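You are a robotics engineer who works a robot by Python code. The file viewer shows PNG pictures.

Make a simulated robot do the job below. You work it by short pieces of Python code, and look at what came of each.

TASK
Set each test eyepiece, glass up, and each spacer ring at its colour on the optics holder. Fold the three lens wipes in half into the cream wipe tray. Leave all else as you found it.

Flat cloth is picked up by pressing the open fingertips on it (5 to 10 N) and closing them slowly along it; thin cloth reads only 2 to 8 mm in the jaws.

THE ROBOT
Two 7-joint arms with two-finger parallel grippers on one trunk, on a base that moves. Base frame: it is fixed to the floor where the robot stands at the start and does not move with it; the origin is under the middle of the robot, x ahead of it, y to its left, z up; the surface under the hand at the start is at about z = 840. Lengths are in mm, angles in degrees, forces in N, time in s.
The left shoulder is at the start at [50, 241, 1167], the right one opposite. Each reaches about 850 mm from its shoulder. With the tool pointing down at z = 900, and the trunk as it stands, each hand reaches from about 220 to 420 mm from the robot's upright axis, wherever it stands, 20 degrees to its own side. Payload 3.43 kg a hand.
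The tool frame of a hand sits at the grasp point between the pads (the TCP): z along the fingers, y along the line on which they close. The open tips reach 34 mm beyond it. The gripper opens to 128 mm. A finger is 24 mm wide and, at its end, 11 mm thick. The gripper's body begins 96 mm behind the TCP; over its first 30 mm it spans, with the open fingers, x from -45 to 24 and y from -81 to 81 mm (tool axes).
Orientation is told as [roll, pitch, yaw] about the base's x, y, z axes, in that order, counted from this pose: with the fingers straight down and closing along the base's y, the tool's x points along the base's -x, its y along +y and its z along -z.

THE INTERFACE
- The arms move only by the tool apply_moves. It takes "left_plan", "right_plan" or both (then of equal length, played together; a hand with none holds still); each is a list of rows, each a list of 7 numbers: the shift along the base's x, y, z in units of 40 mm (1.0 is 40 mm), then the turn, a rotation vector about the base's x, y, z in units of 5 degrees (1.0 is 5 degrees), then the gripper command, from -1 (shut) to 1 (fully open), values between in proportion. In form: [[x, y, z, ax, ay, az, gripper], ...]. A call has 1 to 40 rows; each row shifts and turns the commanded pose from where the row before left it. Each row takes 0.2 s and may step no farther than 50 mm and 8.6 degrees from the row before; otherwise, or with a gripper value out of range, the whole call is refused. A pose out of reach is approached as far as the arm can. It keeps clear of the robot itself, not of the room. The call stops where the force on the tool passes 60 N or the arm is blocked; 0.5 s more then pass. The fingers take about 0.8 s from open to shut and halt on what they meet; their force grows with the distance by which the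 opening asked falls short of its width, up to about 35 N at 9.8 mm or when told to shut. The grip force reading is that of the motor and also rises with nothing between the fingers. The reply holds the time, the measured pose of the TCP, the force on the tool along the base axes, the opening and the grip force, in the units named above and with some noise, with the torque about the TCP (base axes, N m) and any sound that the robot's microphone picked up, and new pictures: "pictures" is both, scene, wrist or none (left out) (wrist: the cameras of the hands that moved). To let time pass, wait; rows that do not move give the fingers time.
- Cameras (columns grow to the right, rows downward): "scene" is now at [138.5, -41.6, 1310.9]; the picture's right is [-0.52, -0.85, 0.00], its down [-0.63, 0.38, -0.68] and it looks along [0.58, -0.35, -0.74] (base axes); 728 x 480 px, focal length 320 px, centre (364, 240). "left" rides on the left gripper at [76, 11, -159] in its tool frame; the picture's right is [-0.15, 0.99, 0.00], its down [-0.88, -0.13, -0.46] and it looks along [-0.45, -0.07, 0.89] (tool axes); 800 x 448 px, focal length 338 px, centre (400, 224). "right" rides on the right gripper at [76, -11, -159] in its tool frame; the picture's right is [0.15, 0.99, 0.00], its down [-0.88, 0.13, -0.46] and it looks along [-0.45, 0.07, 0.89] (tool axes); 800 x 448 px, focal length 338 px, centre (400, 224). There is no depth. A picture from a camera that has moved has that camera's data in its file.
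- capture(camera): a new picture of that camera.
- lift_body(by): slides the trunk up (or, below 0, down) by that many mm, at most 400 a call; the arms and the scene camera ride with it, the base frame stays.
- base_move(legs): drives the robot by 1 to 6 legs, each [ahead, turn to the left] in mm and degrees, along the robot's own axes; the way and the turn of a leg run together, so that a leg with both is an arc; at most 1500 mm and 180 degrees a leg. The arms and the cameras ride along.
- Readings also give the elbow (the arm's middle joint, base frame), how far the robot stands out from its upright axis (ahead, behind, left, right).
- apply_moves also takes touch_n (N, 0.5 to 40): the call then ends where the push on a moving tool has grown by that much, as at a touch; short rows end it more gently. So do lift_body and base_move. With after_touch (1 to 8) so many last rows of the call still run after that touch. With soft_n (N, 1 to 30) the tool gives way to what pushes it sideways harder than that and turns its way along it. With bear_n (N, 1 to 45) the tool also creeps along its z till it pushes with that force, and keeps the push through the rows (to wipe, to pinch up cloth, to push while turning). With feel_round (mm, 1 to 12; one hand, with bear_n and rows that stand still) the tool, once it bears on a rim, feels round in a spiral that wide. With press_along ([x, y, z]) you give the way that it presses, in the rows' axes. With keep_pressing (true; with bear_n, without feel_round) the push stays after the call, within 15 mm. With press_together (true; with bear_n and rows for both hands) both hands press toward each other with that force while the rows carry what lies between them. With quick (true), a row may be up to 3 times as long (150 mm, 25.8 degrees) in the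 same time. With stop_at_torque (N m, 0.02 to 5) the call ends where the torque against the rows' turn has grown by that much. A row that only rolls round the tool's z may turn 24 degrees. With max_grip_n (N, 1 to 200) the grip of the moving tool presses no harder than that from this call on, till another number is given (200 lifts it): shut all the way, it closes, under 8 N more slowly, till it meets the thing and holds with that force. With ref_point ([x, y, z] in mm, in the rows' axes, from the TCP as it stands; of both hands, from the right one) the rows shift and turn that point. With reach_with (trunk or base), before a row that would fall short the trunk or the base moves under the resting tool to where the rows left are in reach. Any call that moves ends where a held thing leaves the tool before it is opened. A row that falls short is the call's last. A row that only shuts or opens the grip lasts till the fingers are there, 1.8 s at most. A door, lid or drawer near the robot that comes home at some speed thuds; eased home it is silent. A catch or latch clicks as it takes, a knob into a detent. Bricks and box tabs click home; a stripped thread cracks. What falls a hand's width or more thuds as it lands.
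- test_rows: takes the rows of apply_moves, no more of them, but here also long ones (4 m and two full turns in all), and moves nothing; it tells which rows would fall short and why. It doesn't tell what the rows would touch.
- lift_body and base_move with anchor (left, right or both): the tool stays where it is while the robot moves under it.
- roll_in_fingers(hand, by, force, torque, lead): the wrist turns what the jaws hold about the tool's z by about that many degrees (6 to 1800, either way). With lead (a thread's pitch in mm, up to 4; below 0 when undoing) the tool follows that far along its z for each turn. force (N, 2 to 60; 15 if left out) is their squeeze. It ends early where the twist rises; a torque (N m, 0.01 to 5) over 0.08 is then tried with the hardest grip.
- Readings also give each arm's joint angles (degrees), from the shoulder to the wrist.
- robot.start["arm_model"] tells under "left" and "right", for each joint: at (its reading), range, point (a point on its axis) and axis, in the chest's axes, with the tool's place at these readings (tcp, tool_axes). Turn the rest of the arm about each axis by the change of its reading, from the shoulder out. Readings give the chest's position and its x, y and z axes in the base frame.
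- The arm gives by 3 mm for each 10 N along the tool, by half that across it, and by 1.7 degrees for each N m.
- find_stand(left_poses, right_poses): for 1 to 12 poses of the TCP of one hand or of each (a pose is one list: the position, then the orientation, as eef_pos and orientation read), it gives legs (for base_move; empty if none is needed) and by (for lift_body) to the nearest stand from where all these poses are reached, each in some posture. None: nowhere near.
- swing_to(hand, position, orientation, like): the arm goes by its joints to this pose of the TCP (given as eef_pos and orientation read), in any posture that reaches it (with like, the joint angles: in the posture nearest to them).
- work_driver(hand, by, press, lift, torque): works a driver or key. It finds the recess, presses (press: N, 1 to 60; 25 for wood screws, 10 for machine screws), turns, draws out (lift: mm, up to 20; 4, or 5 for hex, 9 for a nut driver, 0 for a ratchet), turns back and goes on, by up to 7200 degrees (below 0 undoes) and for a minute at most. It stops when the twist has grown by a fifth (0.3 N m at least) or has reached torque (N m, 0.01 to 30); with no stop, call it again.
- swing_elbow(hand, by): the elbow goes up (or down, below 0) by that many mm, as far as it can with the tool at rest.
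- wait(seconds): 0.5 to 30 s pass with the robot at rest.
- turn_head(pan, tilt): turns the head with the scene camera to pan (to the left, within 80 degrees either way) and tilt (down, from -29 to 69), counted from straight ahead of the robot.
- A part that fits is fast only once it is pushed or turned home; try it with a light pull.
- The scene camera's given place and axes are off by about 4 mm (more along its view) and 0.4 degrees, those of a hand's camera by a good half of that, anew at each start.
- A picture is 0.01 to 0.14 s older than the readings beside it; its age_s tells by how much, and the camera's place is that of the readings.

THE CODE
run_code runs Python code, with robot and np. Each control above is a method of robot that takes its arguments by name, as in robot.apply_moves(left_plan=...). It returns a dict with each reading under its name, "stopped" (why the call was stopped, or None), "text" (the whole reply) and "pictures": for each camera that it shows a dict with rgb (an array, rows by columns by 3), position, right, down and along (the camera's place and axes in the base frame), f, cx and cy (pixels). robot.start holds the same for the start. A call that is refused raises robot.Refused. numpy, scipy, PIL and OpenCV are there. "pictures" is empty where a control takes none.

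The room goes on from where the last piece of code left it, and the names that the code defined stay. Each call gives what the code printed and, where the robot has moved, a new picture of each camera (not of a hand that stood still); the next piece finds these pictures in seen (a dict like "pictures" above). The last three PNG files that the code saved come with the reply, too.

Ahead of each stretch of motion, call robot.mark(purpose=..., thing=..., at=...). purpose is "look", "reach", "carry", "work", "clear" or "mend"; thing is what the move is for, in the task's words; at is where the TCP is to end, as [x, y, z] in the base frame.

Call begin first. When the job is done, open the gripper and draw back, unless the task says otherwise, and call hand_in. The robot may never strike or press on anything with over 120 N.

Request:
begin()

```text
The code runs in /workdir/runs/start0.
time: 0.0
left_eef_pos: [439.3, -34.4, 1069.4]
left_orientation: [0.0, 0.0, 0.1]
left_force: [0.0, 0.0, 0.0]
left_ft_torque: [0.0, 0.0, 0.0]
left_finger_gap: 128.0
left_gripper_force: 0.1
left_joint angles: [103.4, 4.6, -81.8, 78.9, 101.6, -101.4, 76.5]
left_elbow: [351.0, 246.0, 1242.0]
right_eef_pos: [314.5, -399.1, 1004.0]
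right_orientation: [-0.1, 0.0, 0.0]
right_force: [0.0, 0.0, 0.0]
right_ft_torque: [0.0, 0.0, 0.0]
right_finger_gap: 128.0
right_gripper_force: 0.1
right_joint angles: [-5.8, 87.7, 22.4, 125.2, -82.3, 104.9, -144.4]
right_elbow: [68.0, -551.0, 1161.0]
trunk travel left (down, up): [-339.0, 62.0]
robot x, y, heading: [-2.0, 1.4, -0.1]
stands out: [480.0, 280.0, 310.0, 610.0]
chest position: [0.0, -0.0, 1167.4]
chest axes: [[1.0, 0.0, 0.0], [0.0, 1.0, 0.0], [0.0, 0.0, 1.0]]
head pan, tilt: [-31.2, 47.4]
at 0 s; pictures: scene, right, left
```

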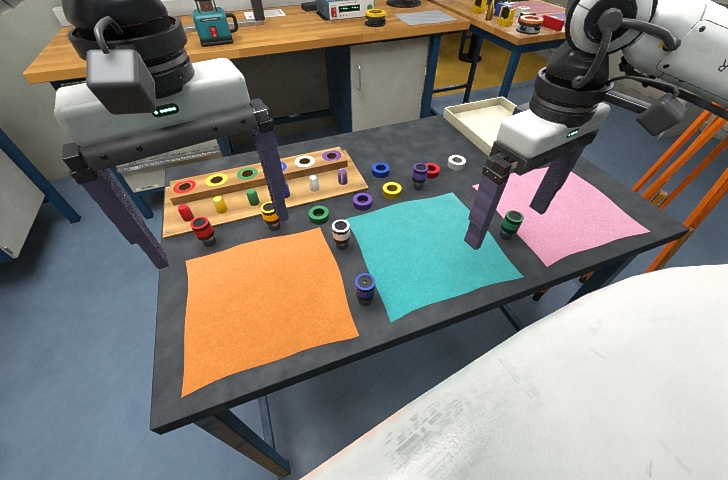

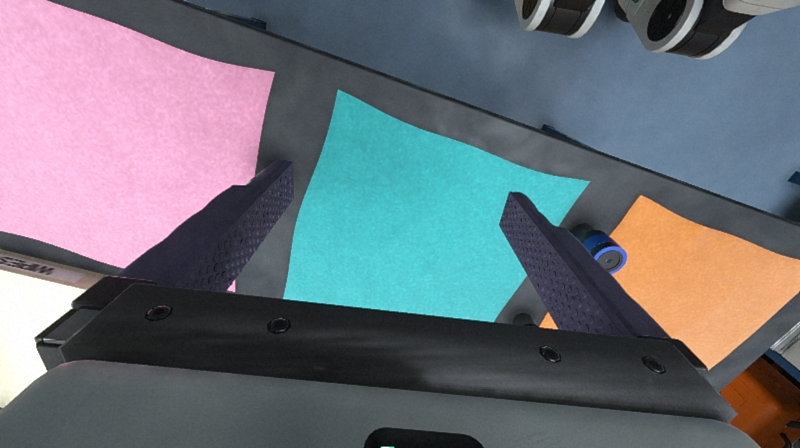

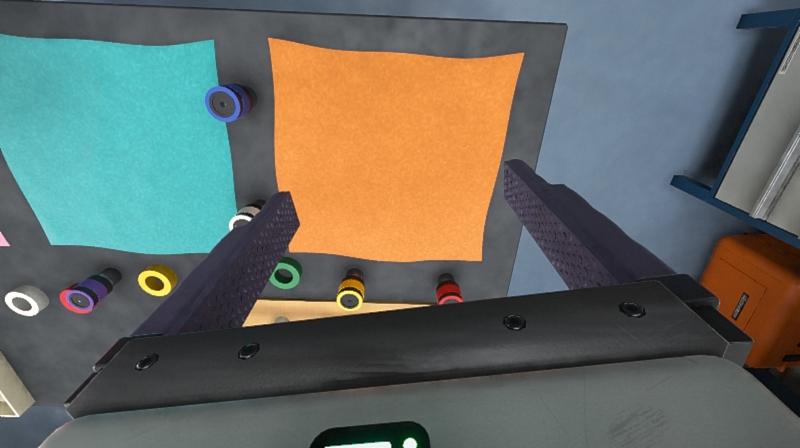

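```python
import numpy as np, json
from PIL import Image
s=robot.start
print({k:(v if k not in('pictures',) else list(v.keys())) for k,v in s.items() if k not in ('text',)})
for k,p in s['pictures'].items():
    print(k,{a:b for a,b in p.items() if a!='rgb'})
    Image.fromarray(p['rgb']).save(f'start_{k}.png')
im=Image.fromarray(s['pictures']['scene']['rgb'])
im.crop((150,130,400,270)).resize((1500,840),Image.LANCZOS).save('z1.png')
im.crop((330,80,600,270)).resize((1350,950),Image.LANCZOS).save('z2.png')
import os;print(os.getcwd())
```

```text
{'stopped': None, 'time': 0.0, 'left_eef_pos': [439.3, -34.4, 1069.4], 'left_orientation': [0.0, 0.0, 0.1], 'left_force': [0.0, 0.0, 0.0], 'left_ft_torque': [0.0, 0.0, 0.0], 'left_finger_gap': 128.0, 'left_gripper_force': 0.1, 'left_joint angles': [103.4, 4.6, -81.8, 78.9, 101.6, -101.4, 76.5], 'left_elbow': [351.0, 246.0, 1242.0], 'right_eef_pos': [314.5, -399.1, 1004.0], 'right_orientation': [-0.1, 0.0, 0.0], 'right_force': [0.0, 0.0, 0.0], 'right_ft_torque': [0.0, 0.0, 0.0], 'right_finger_gap': 128.0, 'right_gripper_force': 0.1, 'right_joint angles': [-5.8, 87.7, 22.4, 125.2, -82.3, 104.9, -144.4], 'right_elbow': [68.0, -551.0, 1161.0], 'trunk travel left (down, up)': [-339.0, 62.0], 'robot x, y, heading': [-2.0, 1.4, -0.1], 'stands out': [480.0, 280.0, 310.0, 610.0], 'chest position': [0.0, -0.0, 1167.4], 'chest axes': [[1.0, 0.0, 0.0], [0.0, 1.0, 0.0], [0.0, 0.0, 1.0]], 'head pan, tilt': [-31.2, 47.4], 'pictures': ['scene', 'right', 'left'], 'arm_model': {'left': {'at': [103.4, 4.58, -81.84, 78.9, 101.57, -101.39, 76.51], 'range': [[-66.0, 170.0], [-23.0, 147.0], [-147.0, 147.0], [2.0, 144.0], [-164.0, 164.0], [-115.0, 115.0], [-172.0, 172.0]], 'point': [[50.0, 176.7, 0.0], [50.0, 241.1, 0.0], [140.2, 248.6, 21.5], [351.5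, 246.2, 74.7], [392.4, 160.1, 97.7], [439.3, -34.3, 138.0], [439.3, -34.4, 83.0]], 'axis': [[0.0, -1.0, 0.0], [-0.2318, 0.0, 0.9728], [-0.9697, -0.0798, -0.231], [0.2404, -0.1414, -0.9603], [-0.2298, 0.9529, -0.1979], [-0.9721, -0.2345, -0.0001], [-0.0001, 0.0004, 1.0]], 'slides': [False, False, False, False, False, False, False], 'tcp': [439.3, -34.4, -98.0], 'tool_axes': [[-1.0, -0.0012, -0.0001], [-0.0012, 1.0, -0.0004], [0.0001, -0.0004, -1.0]]}, 'right': {'at': [-5.83, 87.67, 22.41, 125.21, -82.28, 104.89, -144.38], 'range': [[-66.0, 170.0], [-23.0, 147.0], [-147.0, 147.0], [2.0, 144.0], [-164.0, 164.0], [-115.0, 115.0], [-172.0, 172.0]], 'point': [[50.0, -176.8, 0.0], [50.0, -241.2, 0.0], [49.6, -334.1, -3.8], [67.9, -551.2, -6.8], [154.3, -513.6, 20.4], [314.5, -398.7, 72.6], [314.5, -398.8, 17.6]], 'axis': [[0.0, -1.0, 0.0], [-0.9948, 0.0, 0.1016], [-0.0041, -0.9992, -0.0404], [-0.2854, -0.0375, 0.9577], [0.7854, 0.5635, 0.2561], [-0.5826, 0.8127, -0.0015], [0.0002, -0.0017, -1.0]], 'slides': [False, False, False, False, False, False, False], 'tcp': [314.5, -399.1, -163.4], 'tool_axes': [[-1.0, -0.0003, -0.0002], [-0.0003, 1.0, -0.0017], [0.0002, -0.0017, -1.0]]}}}
scene {'position': array([ 138.5,  -41.6, 1310.9]), 'right': array([-0.5187, -0.855 ,  0.    ]), 'down': array([-0.6293,  0.3817, -0.677 ]), 'along': array([ 0.5788, -0.3511, -0.736 ]), 'f': 319.6, 'cx': 364.0, 'cy': 240.0, 'age_s': 0.024}
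right {'position': array([ 238.4, -410.4, 1162.7]), 'right': array([-0.1463,  0.9893, -0.0017]), 'down': array([0.8805, 0.131 , 0.4555]), 'along': array([ 0.4509,  0.0652, -0.8903]), 'f': 338.4, 'cx': 400.0, 'cy': 224.0, 'age_s': 0.032}
left {'position': array([ 362.9,  -22.7, 1229.4]), 'right': array([ 1.456e-01,  9.893e-01, -3.000e-04]), 'down': array([ 0.8805, -0.1295,  0.456 ]), 'along': array([ 0.4511, -0.0666, -0.8899]), 'f': 338.4, 'cx': 400.0, 'cy': 224.0, 'age_s': 0.042}
/workdir/runs/start0
at 0 s; pictures: start_left.png, z1.png, z2.png
```

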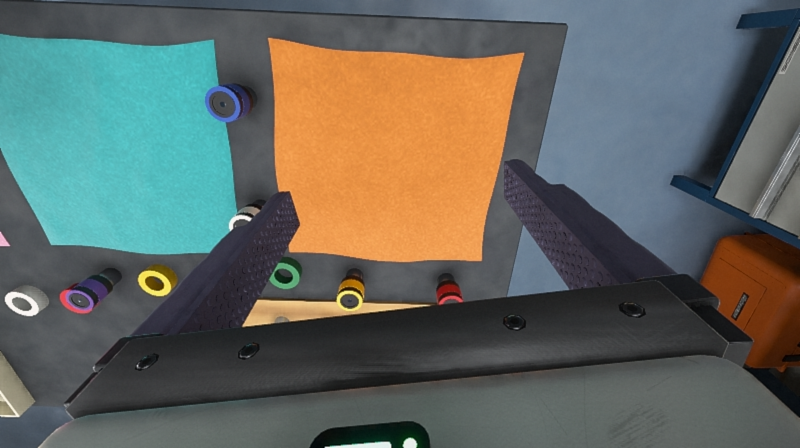

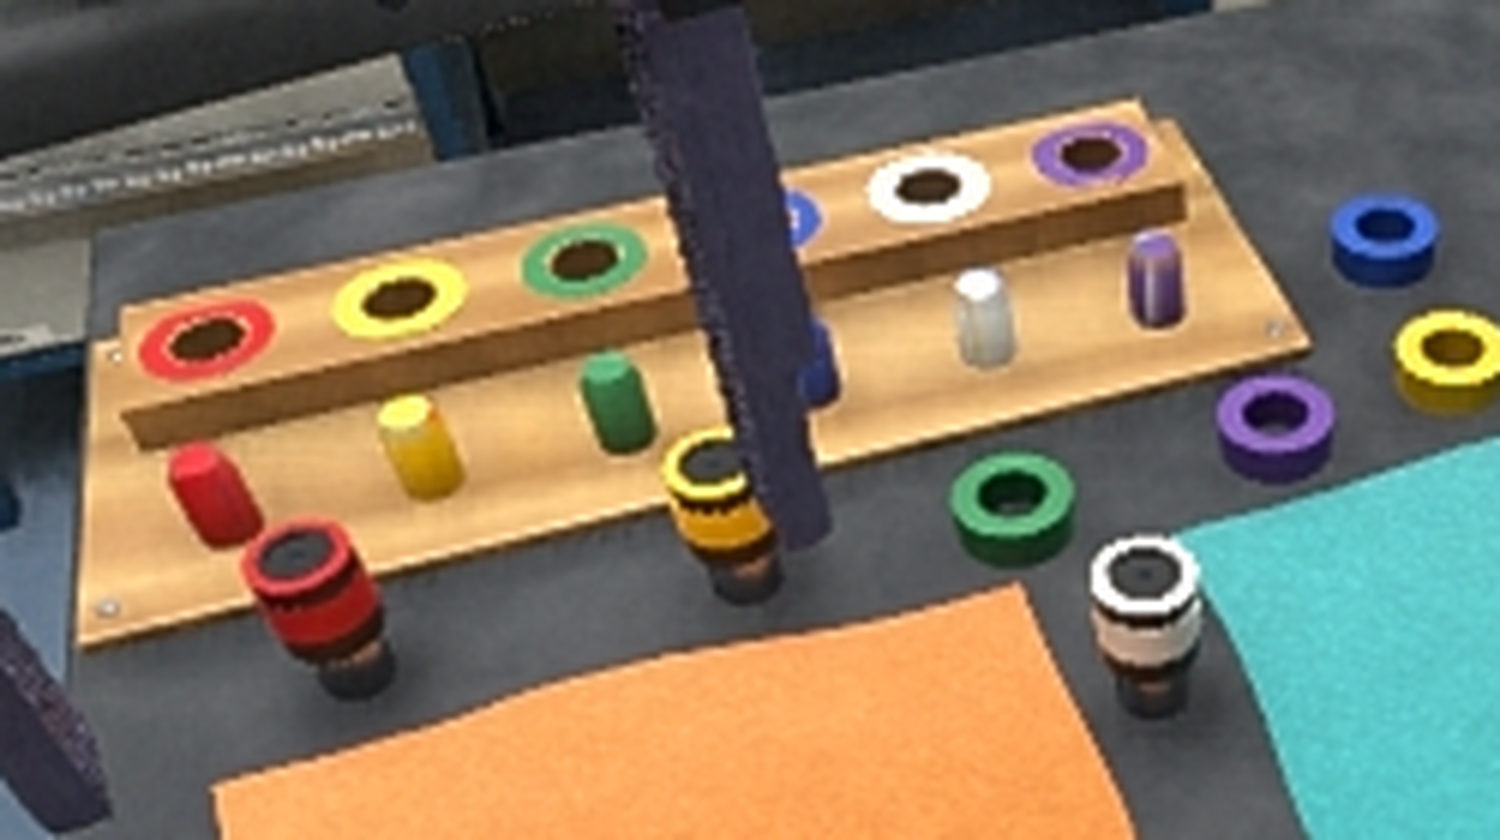

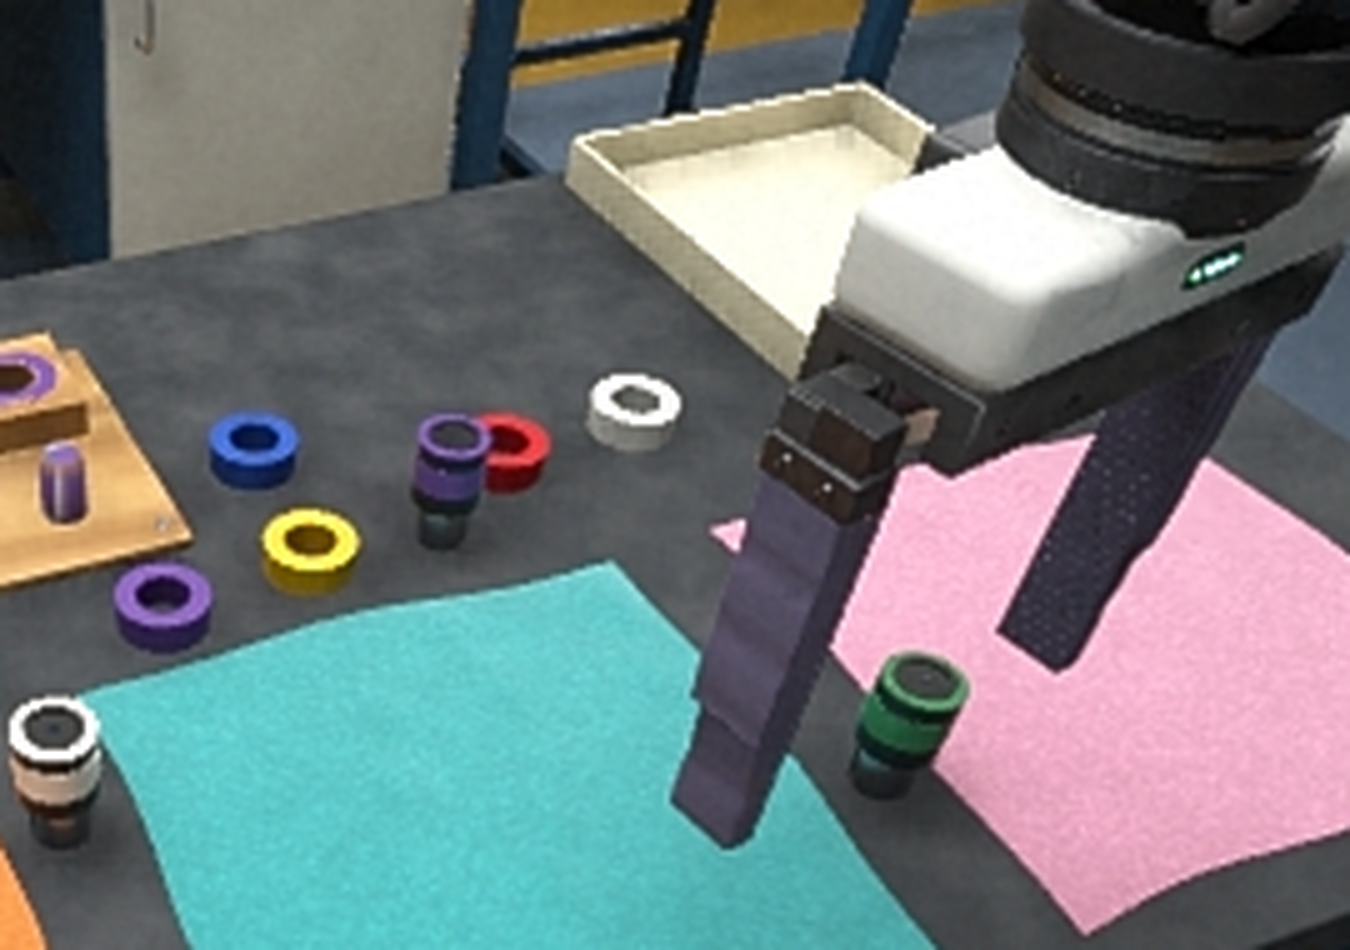

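```python
import cv2
from scipy.spatial.transform import Rotation as Rot
def ray(p,u,v):
    d=np.array(p['along'])+np.array(p['right'])*(u-p['cx'])/p['f']+np.array(p['down'])*(v-p['cy'])/p['f']
    return np.array(p['position'],float),d/np.linalg.norm(d)
def onz(p,u,v,z):
    o,d=ray(p,u,v); return o+d*(z-o[2])/d[2]
def proj(p,X):
    X=np.asarray(X,float)-np.array(p['position']); zz=X@np.array(p['along'])
    return np.stack([p['cx']+p['f']*(X@np.array(p['right']))/zz,p['cy']+p['f']*(X@np.array(p['down']))/zz],-1)
def tri(obs):
    A=np.zeros((3,3));b=np.zeros(3)
    for p,u,v in obs:
        o,d=ray(p,u,v);M=np.eye(3)-np.outer(d,d);A+=M;b+=M@o
    X=np.linalg.solve(A,b)
    return X,[np.round(proj(p,X)-[u,v],1) for p,u,v in obs]
def topdown(p,z,x0,x1,y0,y1,sc=1.0,grid=50,name=None):
    # up = +x, left = +y
    H=int((x1-x0)*sc);W=int((y1-y0)*sc)
    xs=x1-(np.arange(H)+.5)/sc; ys=y1-(np.arange(W)+.5)/sc
    X=np.stack([np.repeat(xs[:,None],W,1),np.repeat(ys[None],H,0),np.full((H,W),z)],-1)
    uv=proj(p,X).astype(np.float32)
    im=cv2.remap(p['rgb'],uv[...,0],uv[...,1],cv2.INTER_CUBIC)
    im=np.ascontiguousarray(im)
    if grid:
        for x in range(int(np.ceil(x0/grid))*grid,int(x1)+1,grid):
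            r=int((x1-x)*sc);cv2.line(im,(0,r),(12,r),(255,255,0),1);cv2.putText(im,str(x),(14,r+4),0,0.4,(255,255,0),1)
            for y in range(int(np.ceil(y0/grid))*grid,int(y1)+1,grid):
                c=int((y1-y)*sc);cv2.drawMarker(im,(c,r),(255,255,255),cv2.MARKER_CROSS,5,1)
        for y in range(int(np.ceil(y0/grid))*grid,int(y1)+1,grid):
            c=int((y1-y)*sc);cv2.putText(im,str(y),(c-14,12),0,0.4,(255,255,0),1)
    if name: Image.fromarray(im).save(name)
    return im
def zoom(p,box,k,name,marks=()):
    im=Image.fromarray(p['rgb']).crop(box); im=np.array(im.resize((im.width*k,im.height*k),Image.BICUBIC))
    for m in marks:
        u,v=m[:2]; cv2.drawMarker(im,(int((u-box[0]+.5)*k),int((v-box[1]+.5)*k)),(0,255,255),cv2.MARKER_CROSS,12,1)
    st=10 if k>=5 else 20 if k>=3 else 50
    for u in range((box[0]//st+1)*st,box[2],st):
        c=int((u-box[0]+.5)*k);cv2.line(im,(c,0),(c,6),(255,255,0),1);cv2.putText(im,str(u),(c-12,18),0,0.38,(255,255,0),1)
    for v in range((box[1]//st+1)*st,box[3],st):
        r=int((v-box[1]+.5)*k);cv2.line(im,(0,r),(6,r),(255,255,0),1);cv2.putText(im,str(v),(8,r+4),0,0.38,(255,255,0),1)
    Image.fromarray(im).save(name)
P0=robot.start['pictures'];S0,L0,R0=P0['scene'],P0['left'],P0['right']
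topdown(S0,840,100,800,-900,200,1.3,name='t1.png')
topdown(L0,840,100,800,-900,200,1.3,name='t2.png')
topdown(R0,840,100,800,-900,200,1.3,name='t3.png')
print(tri([(S0,359,335),(L0,268.5,38),(R0,640,195)]))
print(tri([(S0,181,396),(L0,524,53)]))
print(tri([(S0,186,261),(L0,482,260)]))
print(tri([(S0,391,321),(L0,214,40),(R0,589,181)]))
print(tri([(S0,524,277),(R0,338,89)]))
print(tri([(S0,547,266),(R0,275,72)]))
print(tri([(S0,365,282),(L0,224,104),(R0,611,259)]))
```

```text
(array([ 333.43437831, -151.79654643,  845.86464734]), [array([0.5, 2.1]), array([-1.1,  0.9]), array([0.1, 2.5])])
(array([382.88910291,  98.35980368, 852.71069875]), [array([-0.4,  0.1]), array([-0.4,  0. ])])
(array([619.92828377,  46.89871669, 856.3642205 ]), [array([-0.6,  0.2]), array([-0.8,  0. ])])
(array([ 327.35289928, -207.58180215,  844.48127257]), [array([0.5, 2.6]), array([-1.7,  1.3]), array([0.2, 2.7])])
(array([ 276.96242952, -459.46203722,  848.15751967]), [array([0.8, 0.5]), array([0.3, 1.9])])
(array([ 270.96351044, -512.11446308,  851.53282413]), [array([0.8, 0.5]), array([0.5, 2. ])])
(array([ 382.4787409 , -191.93014113,  898.67922906]), [array([0.3, 1.8]), array([-1. , -0.2]), array([-0.5,  2.9])])
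at 0 s; pictures: t1.png, t2.png, t3.png
```

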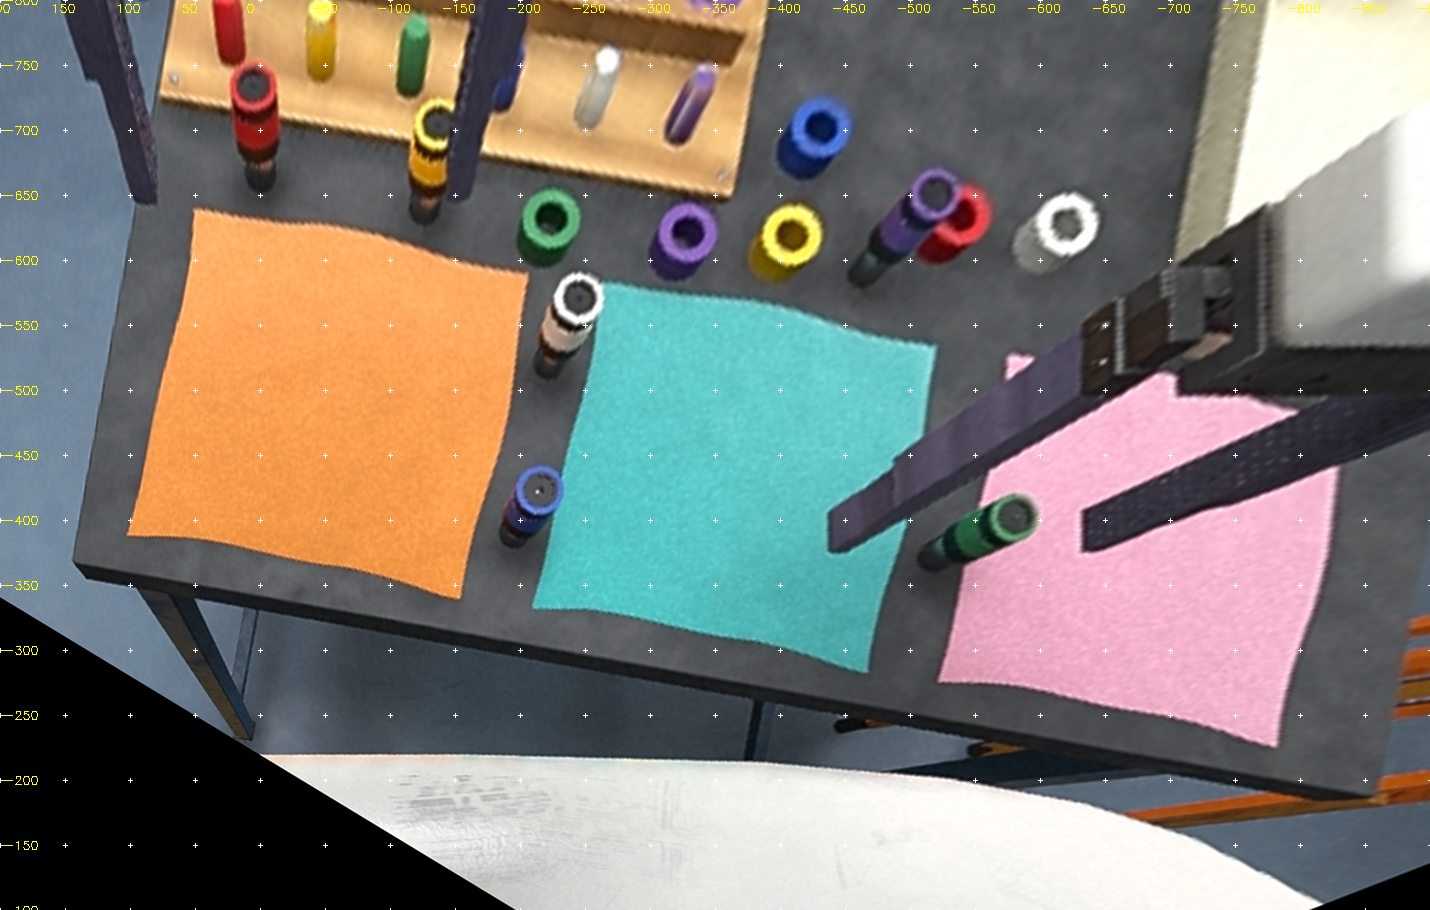

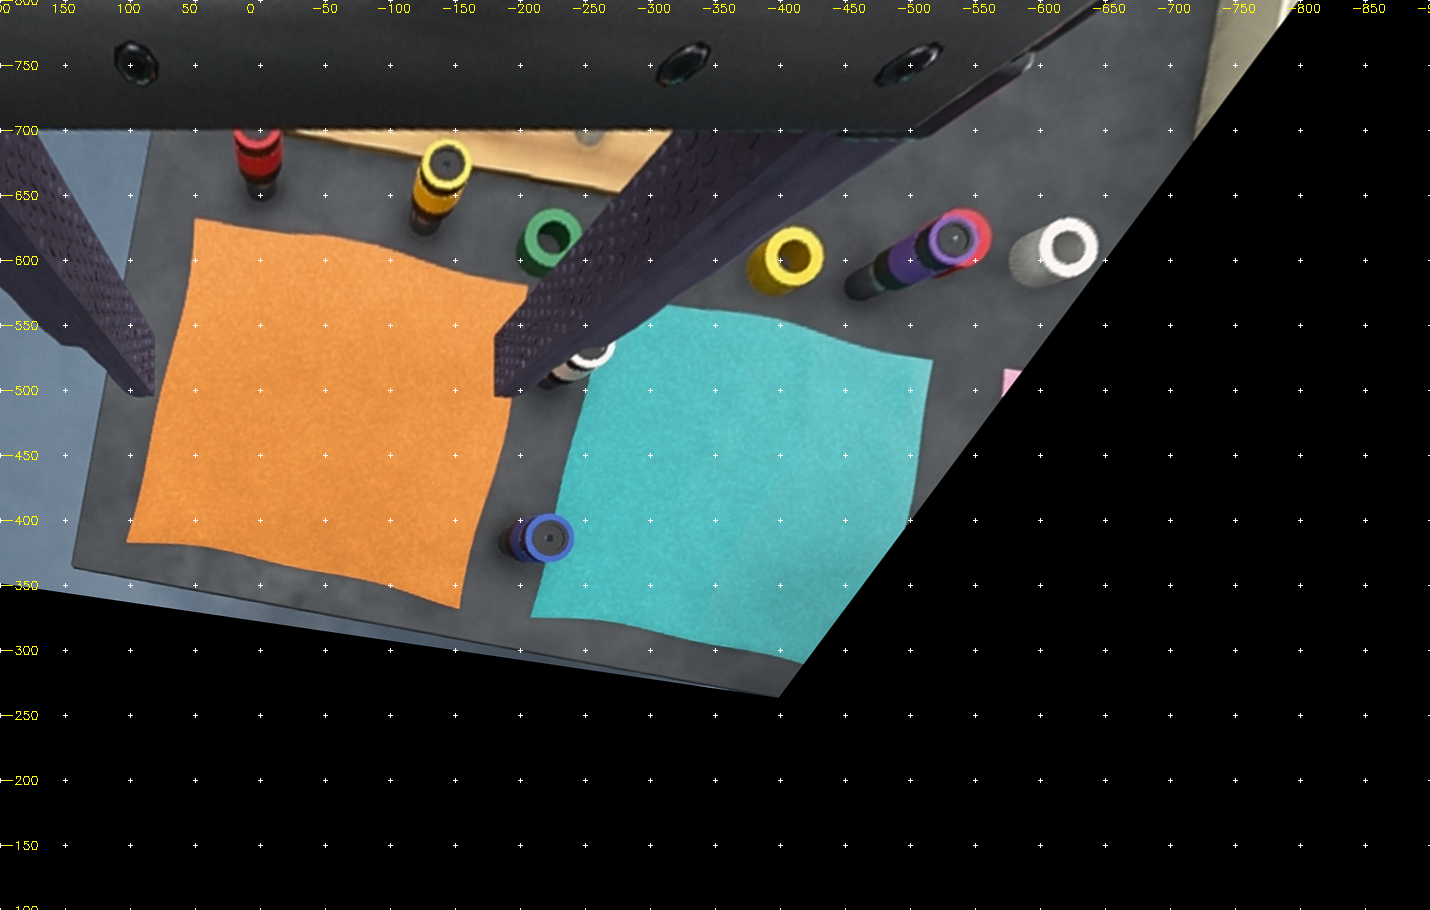

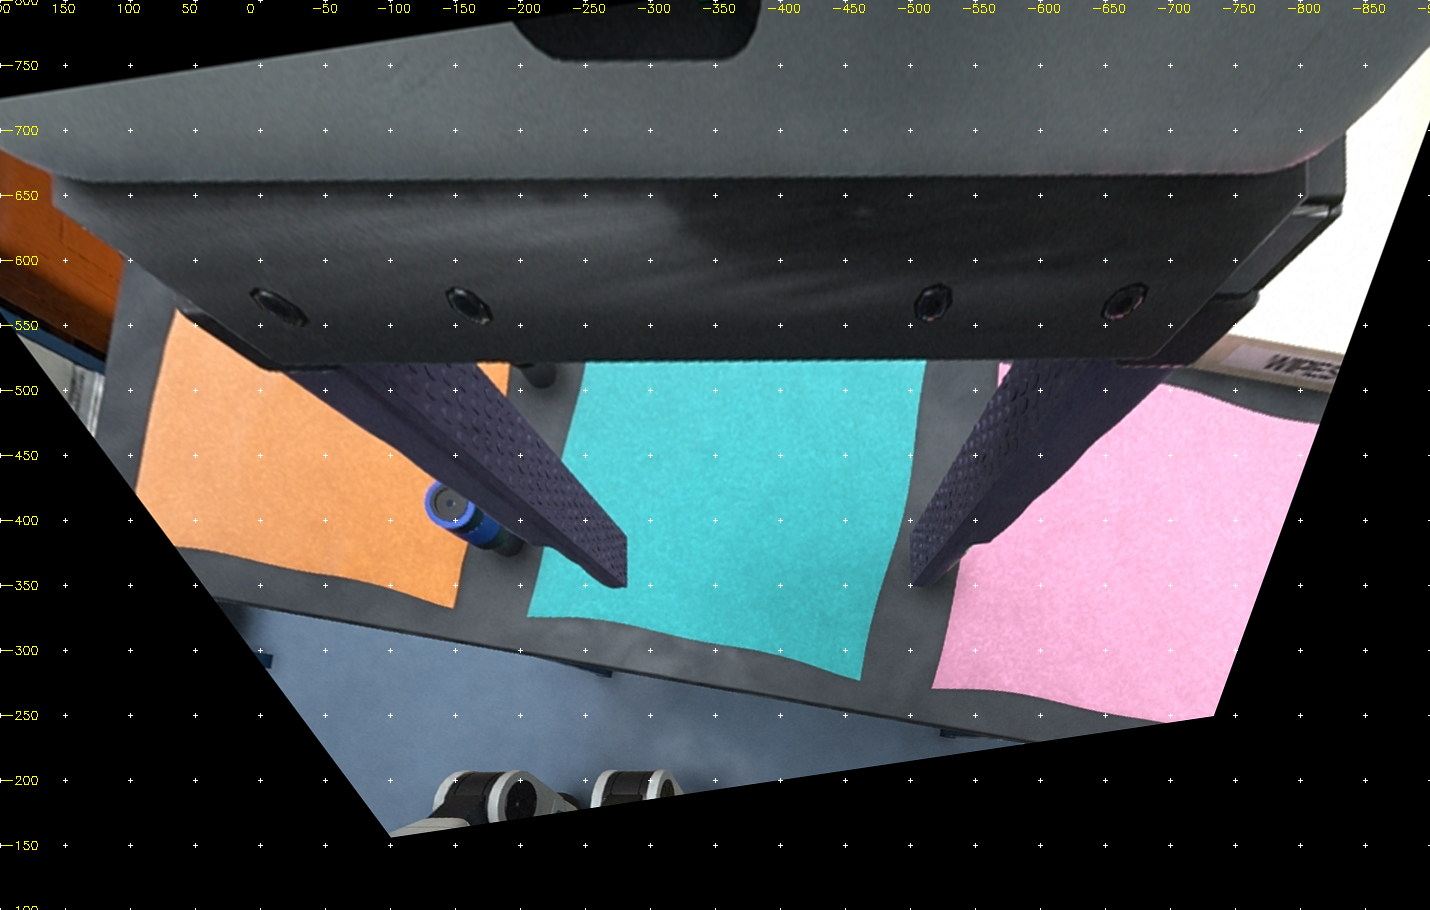

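```python
zoom(S0,(155,140,275,250),10,'z1.png')
zoom(S0,(255,135,385,235),10,'z2.png')
for nm,uv in dict(r=(184.5,186.5),y=(216.5,179.5),g=(247,173),w=(304.5,161),p=(331.5,155.5)).items():
    print(nm,[np.round(onz(S0,*uv,z)) for z in (870,880)])
def T(hand,d,turn=0):
    try:
        r=robot.test_rows(**{hand+'_plan':[[d[0]/40,d[1]/40,d[2]/40,0,0,turn/5,1]]}); print(hand,d,r['text'])
    except robot.Refused as e: print('ref',e)
T('left',[200,30,-170]);T('left',[160,150,-170]);T('left',[330,30,-140])
T('right',[300,0,-100]);T('right',[270,-60,-100])
print(robot.find_stand(left_poses=[[800,0,920,0,0,-10],[660,0,890,0,0,-10],[760,-200,920,0,0,-10]]))
print(robot.find_stand(left_poses=[[800,0,920,0,0,-10],[660,0,890,0,0,-10],[760,-200,920,0,0,-10]],right_poses=[[730,-330,920,0,0,-10],[600,-600,890,0,0,-10]]))
```

```text
r [array([829.,   5., 870.]), array([814.,   4., 880.])]
y [array([818., -62., 870.]), array([803., -62., 880.])]
g [array([ 807., -129.,  870.]), array([ 792., -127.,  880.])]
w [array([ 783., -264.,  870.]), array([ 768., -259.,  880.])]
p [array([ 770., -331.,  870.]), array([ 756., -324.,  880.])]
left [200, 30, -170] left hand would fall short: row 1 (row 1: the arm is stretched; short by 43.0 mm and 0.0 degrees; no clear posture reaches the last pose from here; it does with the base 100.0 mm ahead and 0.0 to the left; it does with the tool turned by [0.0, -30.0, 0.0] degrees about the base axes; with reach_with the robot looks for a place from which the rows are in reach)
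left [160, 150, -170] every row is in reach
left [330, 30, -140] left hand would fall short: row 1 (row 1: the arm is stretched; short by 189.0 mm and 0.0 degrees; no clear posture reaches the last pose from here; it does with the base 300.0 mm ahead and 0.0 to the left; with reach_with the robot looks for a place from which the rows are in reach)
right [300, 0, -100] right hand would fall short: row 1 (row 1: joint 7 at its end (1 is at the shoulder); short by 9.0 mm and 0.0 degrees; another posture of the arm reaches the last pose; with reach_with the robot looks for a place from which the rows are in reach)
right [270, -60, -100] right hand would fall short: row 1 (row 1: joint 1, 7 at its end (1 is at the shoulder); short by 48.0 mm and 0.0 degrees; another posture of the arm reaches the last pose; with reach_with the robot looks for a place from which the rows are in reach)
{'stopped': None, 'text': 'legs: [[0.0, -45.0], [106.1, 0.0], [0.0, -15.0]]\nby: 0.0', 'legs': [[0.0, -45.0], [106.1, 0.0], [0.0, -15.0]], 'by': 0.0, 'pictures': {}}
{'stopped': None, 'text': 'legs: None\nby: None', 'legs': None, 'by': None, 'pictures': {}}
at 0 s; pictures: scene, z1.png, z2.png
```

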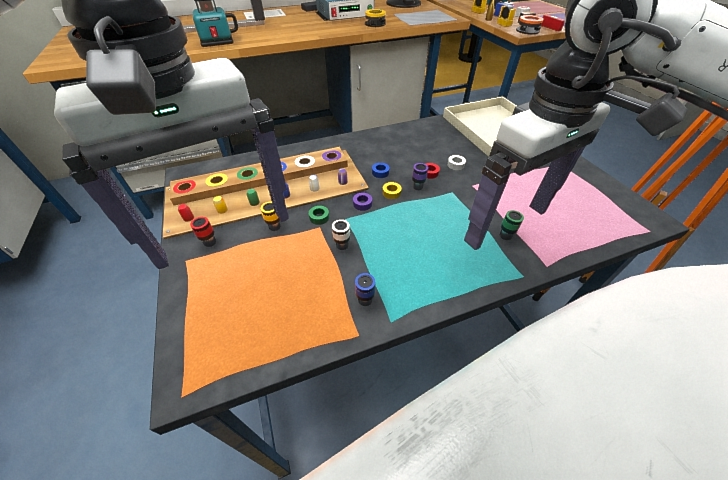

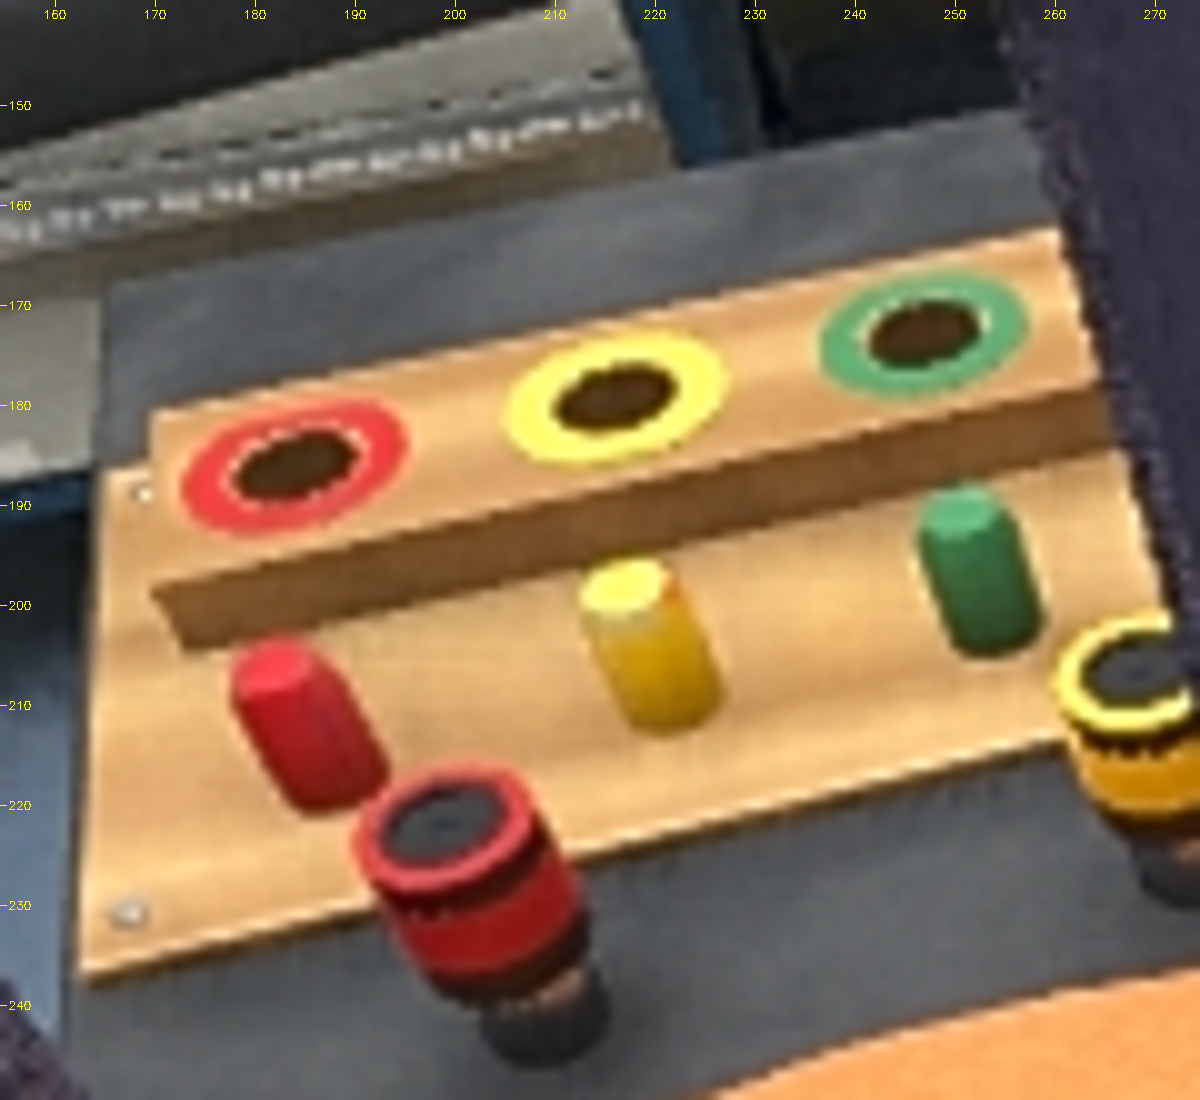

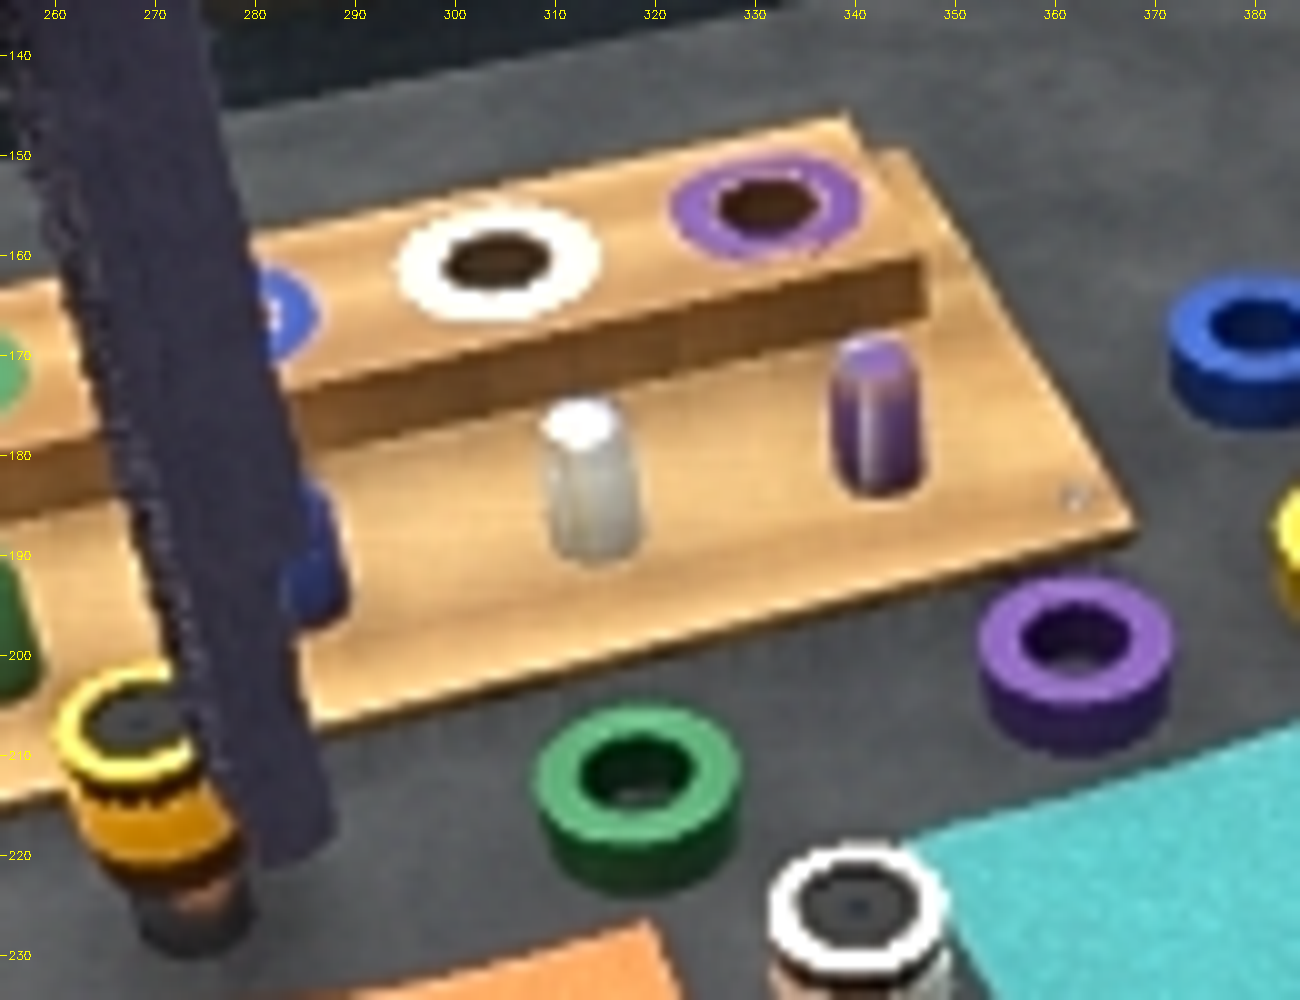

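```python
zoom(R0,(480,0,800,220),4,'z1.png')
zoom(S0,(120,280,560,480),3,'z2.png')
for uv in [(560,37),(700,57),(545,128),(795,178),(260,22)]:
    print(uv,[np.round(onz(R0,*uv,z)) for z in (0,100,300,500,700)])
for uv in [(290,476),(262,400),(280,460),(502,305),(520,330)]:
    print(uv,[np.round(onz(S0,*uv,z)) for z in (0,100,200,300)])
for uv in [(150,431),(688,229),(165,168),(443,108),(503,97),(452,119)]:
    print(uv,[np.round(onz(S0,*uv,z)) for z in (840,870)])
```

```text
(560, 37) [array([132.,  58.,   0.]), array([141.,  18., 100.]), array([159., -63., 300.]), array([ 178., -143.,  500.]), array([ 196., -224.,  700.])]
(700, 57) [array([120., 503.,   0.]), array([131., 425., 100.]), array([151., 268., 300.]), array([171., 110., 500.]), array([191., -47., 700.])]
(545, 128) [array([396., 105.,   0.]), array([383.,  60., 100.]), array([355., -28., 300.]), array([ 328., -117.,  500.]), array([ 301., -205.,  700.])]
(795, 178) [array([ 434., 1054.,    0.]), array([417., 928., 100.]), array([383., 676., 300.]), array([350., 425., 500.]), array([316., 173., 700.])]
(260, 22) [array([ 224., -833.,    0.]), array([ 225., -797.,  100.]), array([ 228., -724.,  300.]), array([ 230., -651.,  500.]), array([ 233., -579.,  700.])]
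(290, 476) [array([387.,  95.,   0.]), array([368.,  85., 100.]), array([349.,  74., 200.]), array([330.,  64., 300.])]
(262, 400) [array([662.,  96.,   0.]), array([622.,  86., 100.]), array([582.,  75., 200.]), array([542.,  65., 300.])]
(280, 460) [array([446., 107.,   0.]), array([423.,  96., 100.]), array([399.,  84., 200.]), array([376.,  73., 300.])]
(502, 305) [array([  479., -1006.,     0.]), array([ 453., -932.,  100.]), array([ 427., -859.,  200.]), array([ 401., -785.,  300.])]
(520, 330) [array([ 348., -977.,    0.]), array([ 332., -905.,  100.]), array([ 316., -834.,  200.]), array([ 300., -763.,  300.])]
(150, 431) [array([366., 144., 840.]), array([351., 132., 870.])]
(688, 229) [array([ 188., -855.,  840.]), array([ 185., -803.,  870.])]
(165, 168) [array([981.,  35., 840.]), array([927.,  30., 870.])]
(443, 108) [array([ 872., -785.,  840.]), array([ 825., -737.,  870.])]
(503, 97) [array([  829., -1013.,   840.]), array([ 785., -951.,  870.])]
(452, 119) [array([ 800., -759.,  840.]), array([ 758., -714.,  870.])]
at 0 s; pictures: z1.png, z2.png
```

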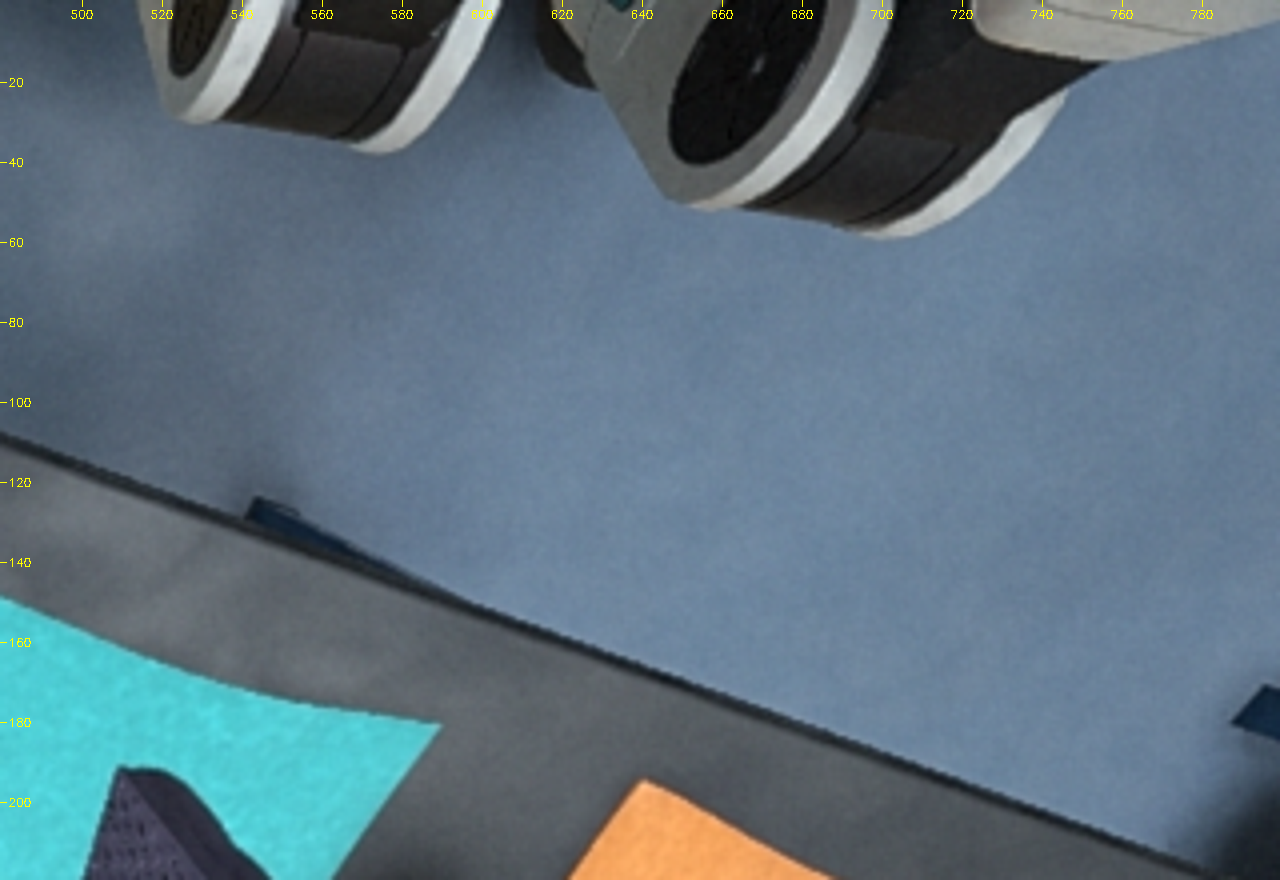

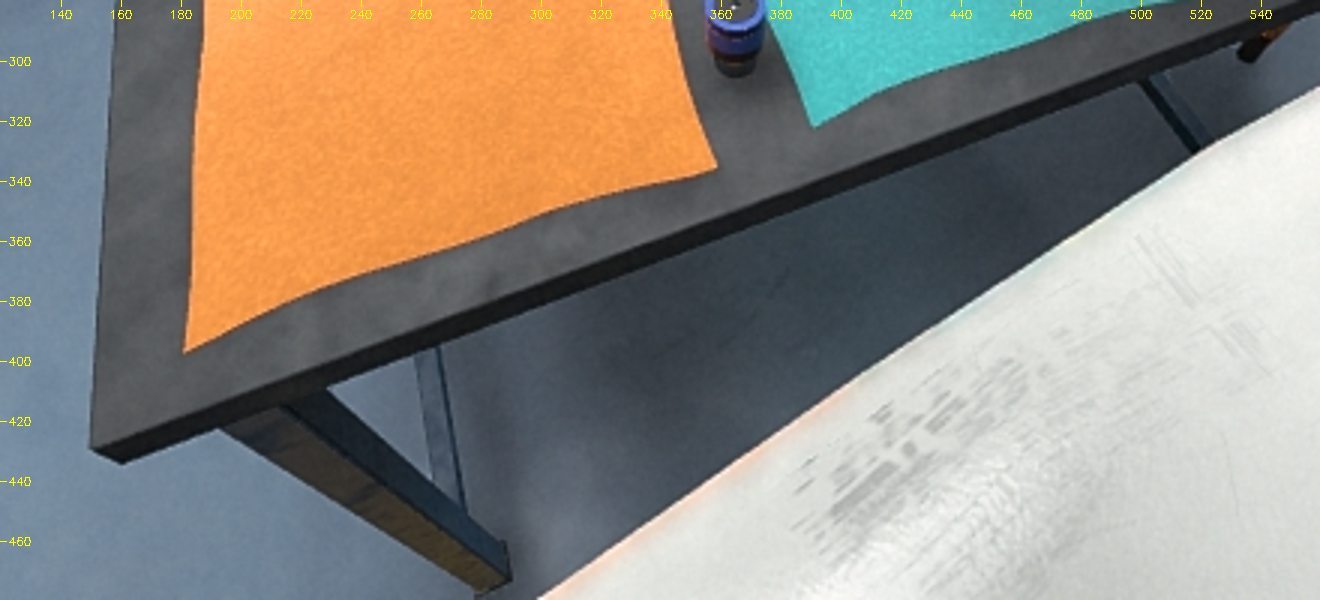

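```python
AM=robot.start['arm_model']
R_ref=np.diag([-1.,1.,-1.])
def Rori(o): return Rot.from_euler('xyz',o,degrees=True).as_matrix()@R_ref
def oriR(R): return Rot.from_matrix(R@R_ref.T).as_euler('xyz',degrees=True)
def Rty(tilt,yaw): return Rori([0,-tilt,yaw])   # tilt>0: fingers point ahead along yaw
def Rz(a): return Rot.from_euler('z',a,degrees=True).as_matrix()
def fk(h,q):
    m=AM[h];R=np.eye(3);t=np.zeros(3);pts=[];axs=[]
    for i in range(7):
        p=R@np.array(m['point'][i])+t;a=R@np.array(m['axis'][i]);a/=np.linalg.norm(a)
        pts.append(p);axs.append(a)
        Ri=Rot.from_rotvec(a*np.radians(q[i]-m['at'][i])).as_matrix()
        R=Ri@R;t=Ri@(t-p)+p
    return R@np.array(m['tcp'])+t,R@np.array(m['tool_axes']).T,np.array(pts),np.array(axs)
print(Rty(20,0)[:,2], fk('left',AM['left']['at'])[:2])
def ik(h,pos,R,q0,iters=120):
    q=np.array(q0,float);rg=np.array(AM[h]['range'])
    mid=rg.mean(1);hw=(rg[:,1]-rg[:,0])/2
    for it in range(iters):
        p,Rc,pts,axs=fk(h,q)
        e=np.r_[pos-p,200*Rot.from_matrix(R@Rc.T).as_rotvec()]
        J=np.vstack([np.cross(axs,p-pts).T,200*axs.T])
        n=np.linalg.norm(e); 
        if n>40:e=e*40/n
        Ji=J.T@np.linalg.inv(J@J.T+15**2*np.eye(6))
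        g=-((q-mid)/hw)**5*0.05*(it<iters-25)
        dq=Ji@e+(np.eye(7)-np.linalg.pinv(J)@J)@g
        q=np.clip(q+np.degrees(dq),rg[:,0]+2,rg[:,1]-2)
    p,Rc,pts,_=fk(h,q)
    return q,np.linalg.norm(pos-p),np.degrees(np.linalg.norm(Rot.from_matrix(R@Rc.T).as_rotvec())),pts
def tochest(st,pos,R,cz=1167.4):
    M=Rz(-st[2]); return M@(np.array(pos,float)-[st[0],st[1],cz]),M@R
tests=[('ep red',[655,0,900],0,-10),('hole red',[815,4,960],0,-10),('hole pur',[756,-324,960],0,-10),('ep blue',[383,-192,900],0,-30),('ep green',[370,-515,900],0,-60),('ring white',[598,-598,878],20,-55),('ring red',[605,-520,878],20,-50),('peg red',[745,17,885],20,-10),('peg pur',[685,-322,885],20,-10)]
for st in [(90,-190,-35),(85,-220,-30)]:
    print(st)
    for nm,p,t,y in tests:
        pc,Rc=tochest(st,p,Rty(t,y)); q,e,a,pts=ik('left',pc,Rc,AM['left']['at'])
        print(nm,np.round(q),round(e,1),round(a,1),np.round(pts[3]))
```

```text
[ 0.34202014  0.         -0.93969262] (array([439.3, -34.4, -98. ]), array([[-1.0e+00, -1.2e-03,  1.0e-04],
       [-1.2e-03,  1.0e+00, -4.0e-04],
       [-1.0e-04, -4.0e-04, -1.0e+00]]))
(90, -190, -35)
ep red [ 78.  91. -84. 109.  88. -84.  43.] 0.0 0.0 [ 63. 551.  -1.]
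hole red [ 93.  67. -88.  61.  89. -94.  18.] 0.0 0.0 [188. 519.   7.]
hole pur [ 93.  27. -90.  48.  91. -93.  46.] 0.0 0.0 [336. 362.  14.]
ep blue [ 89.  50. -98. 142.  82. -86. 103.] 33.3 5.9 [263. 467.  -8.]
ep green [ 89.  -6. -95.  76.  90. -85.  57.] 0.0 0.0 [356. 188.  -7.]
ring white [ 81.  -6. -86.  40.  71. -69.  28.] 0.0 0.0 [352. 186. -46.]
ring red [ 82.  12. -89.  69.  69. -72.  45.] 0.0 0.0 [354. 286. -45.]
peg red [ 75.  93. -87. 105.  74. -63.  41.] 0.0 0.0 [ 53. 552.   0.]
peg pur [ 85.  40. -93.  94.  65. -80.  82.] 0.0 0.0 [297. 427. -25.]
(85, -220, -30)
ep red [ 80.  86. -85. 104.  88. -85.  38.] 0.0 0.0 [ 93. 549.  -6.]
hole red [ 93.  59. -88.  51.  89. -94.  12.] 0.0 0.0 [227. 496.   9.]
hole pur [ 92.  21. -89.  42.  90. -93.  41.] 0.0 0.0 [346. 334.  13.]
ep blue [ 88.  52. -97. 142.  82. -86.  96.] 32.8 5.9 [255. 474.  -9.]
ep green [ 89.  -7. -95.  79.  90. -85.  56.] 0.0 0.0 [355. 184.  -5.]
ring white [ 81.  -8. -86.  41.  71. -69.  26.] 0.0 0.0 [350. 178. -47.]
ring red [ 81.  10. -89.  69.  69. -71.  42.] 0.0 0.0 [355. 275. -46.]
peg red [ 76.  87. -86.  99.  76. -63.  36.] 0.0 0.0 [ 84. 550.  -7.]
peg pur [ 84.  38. -93.  92.  66. -79.  78.] 0.0 0.0 [306. 415. -26.]
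at 0 s; pictures: none, as the robot has not moved
```

```python
zoom(L0,(195,72,270,132),12,'z1.png')
zoom(R0,(560,212,640,282),12,'z2.png')
zoom(L0,(0,255,190,325),8,'z3.png')
```

```text
at 0 s; pictures: z1.png, z2.png, z3.png
```

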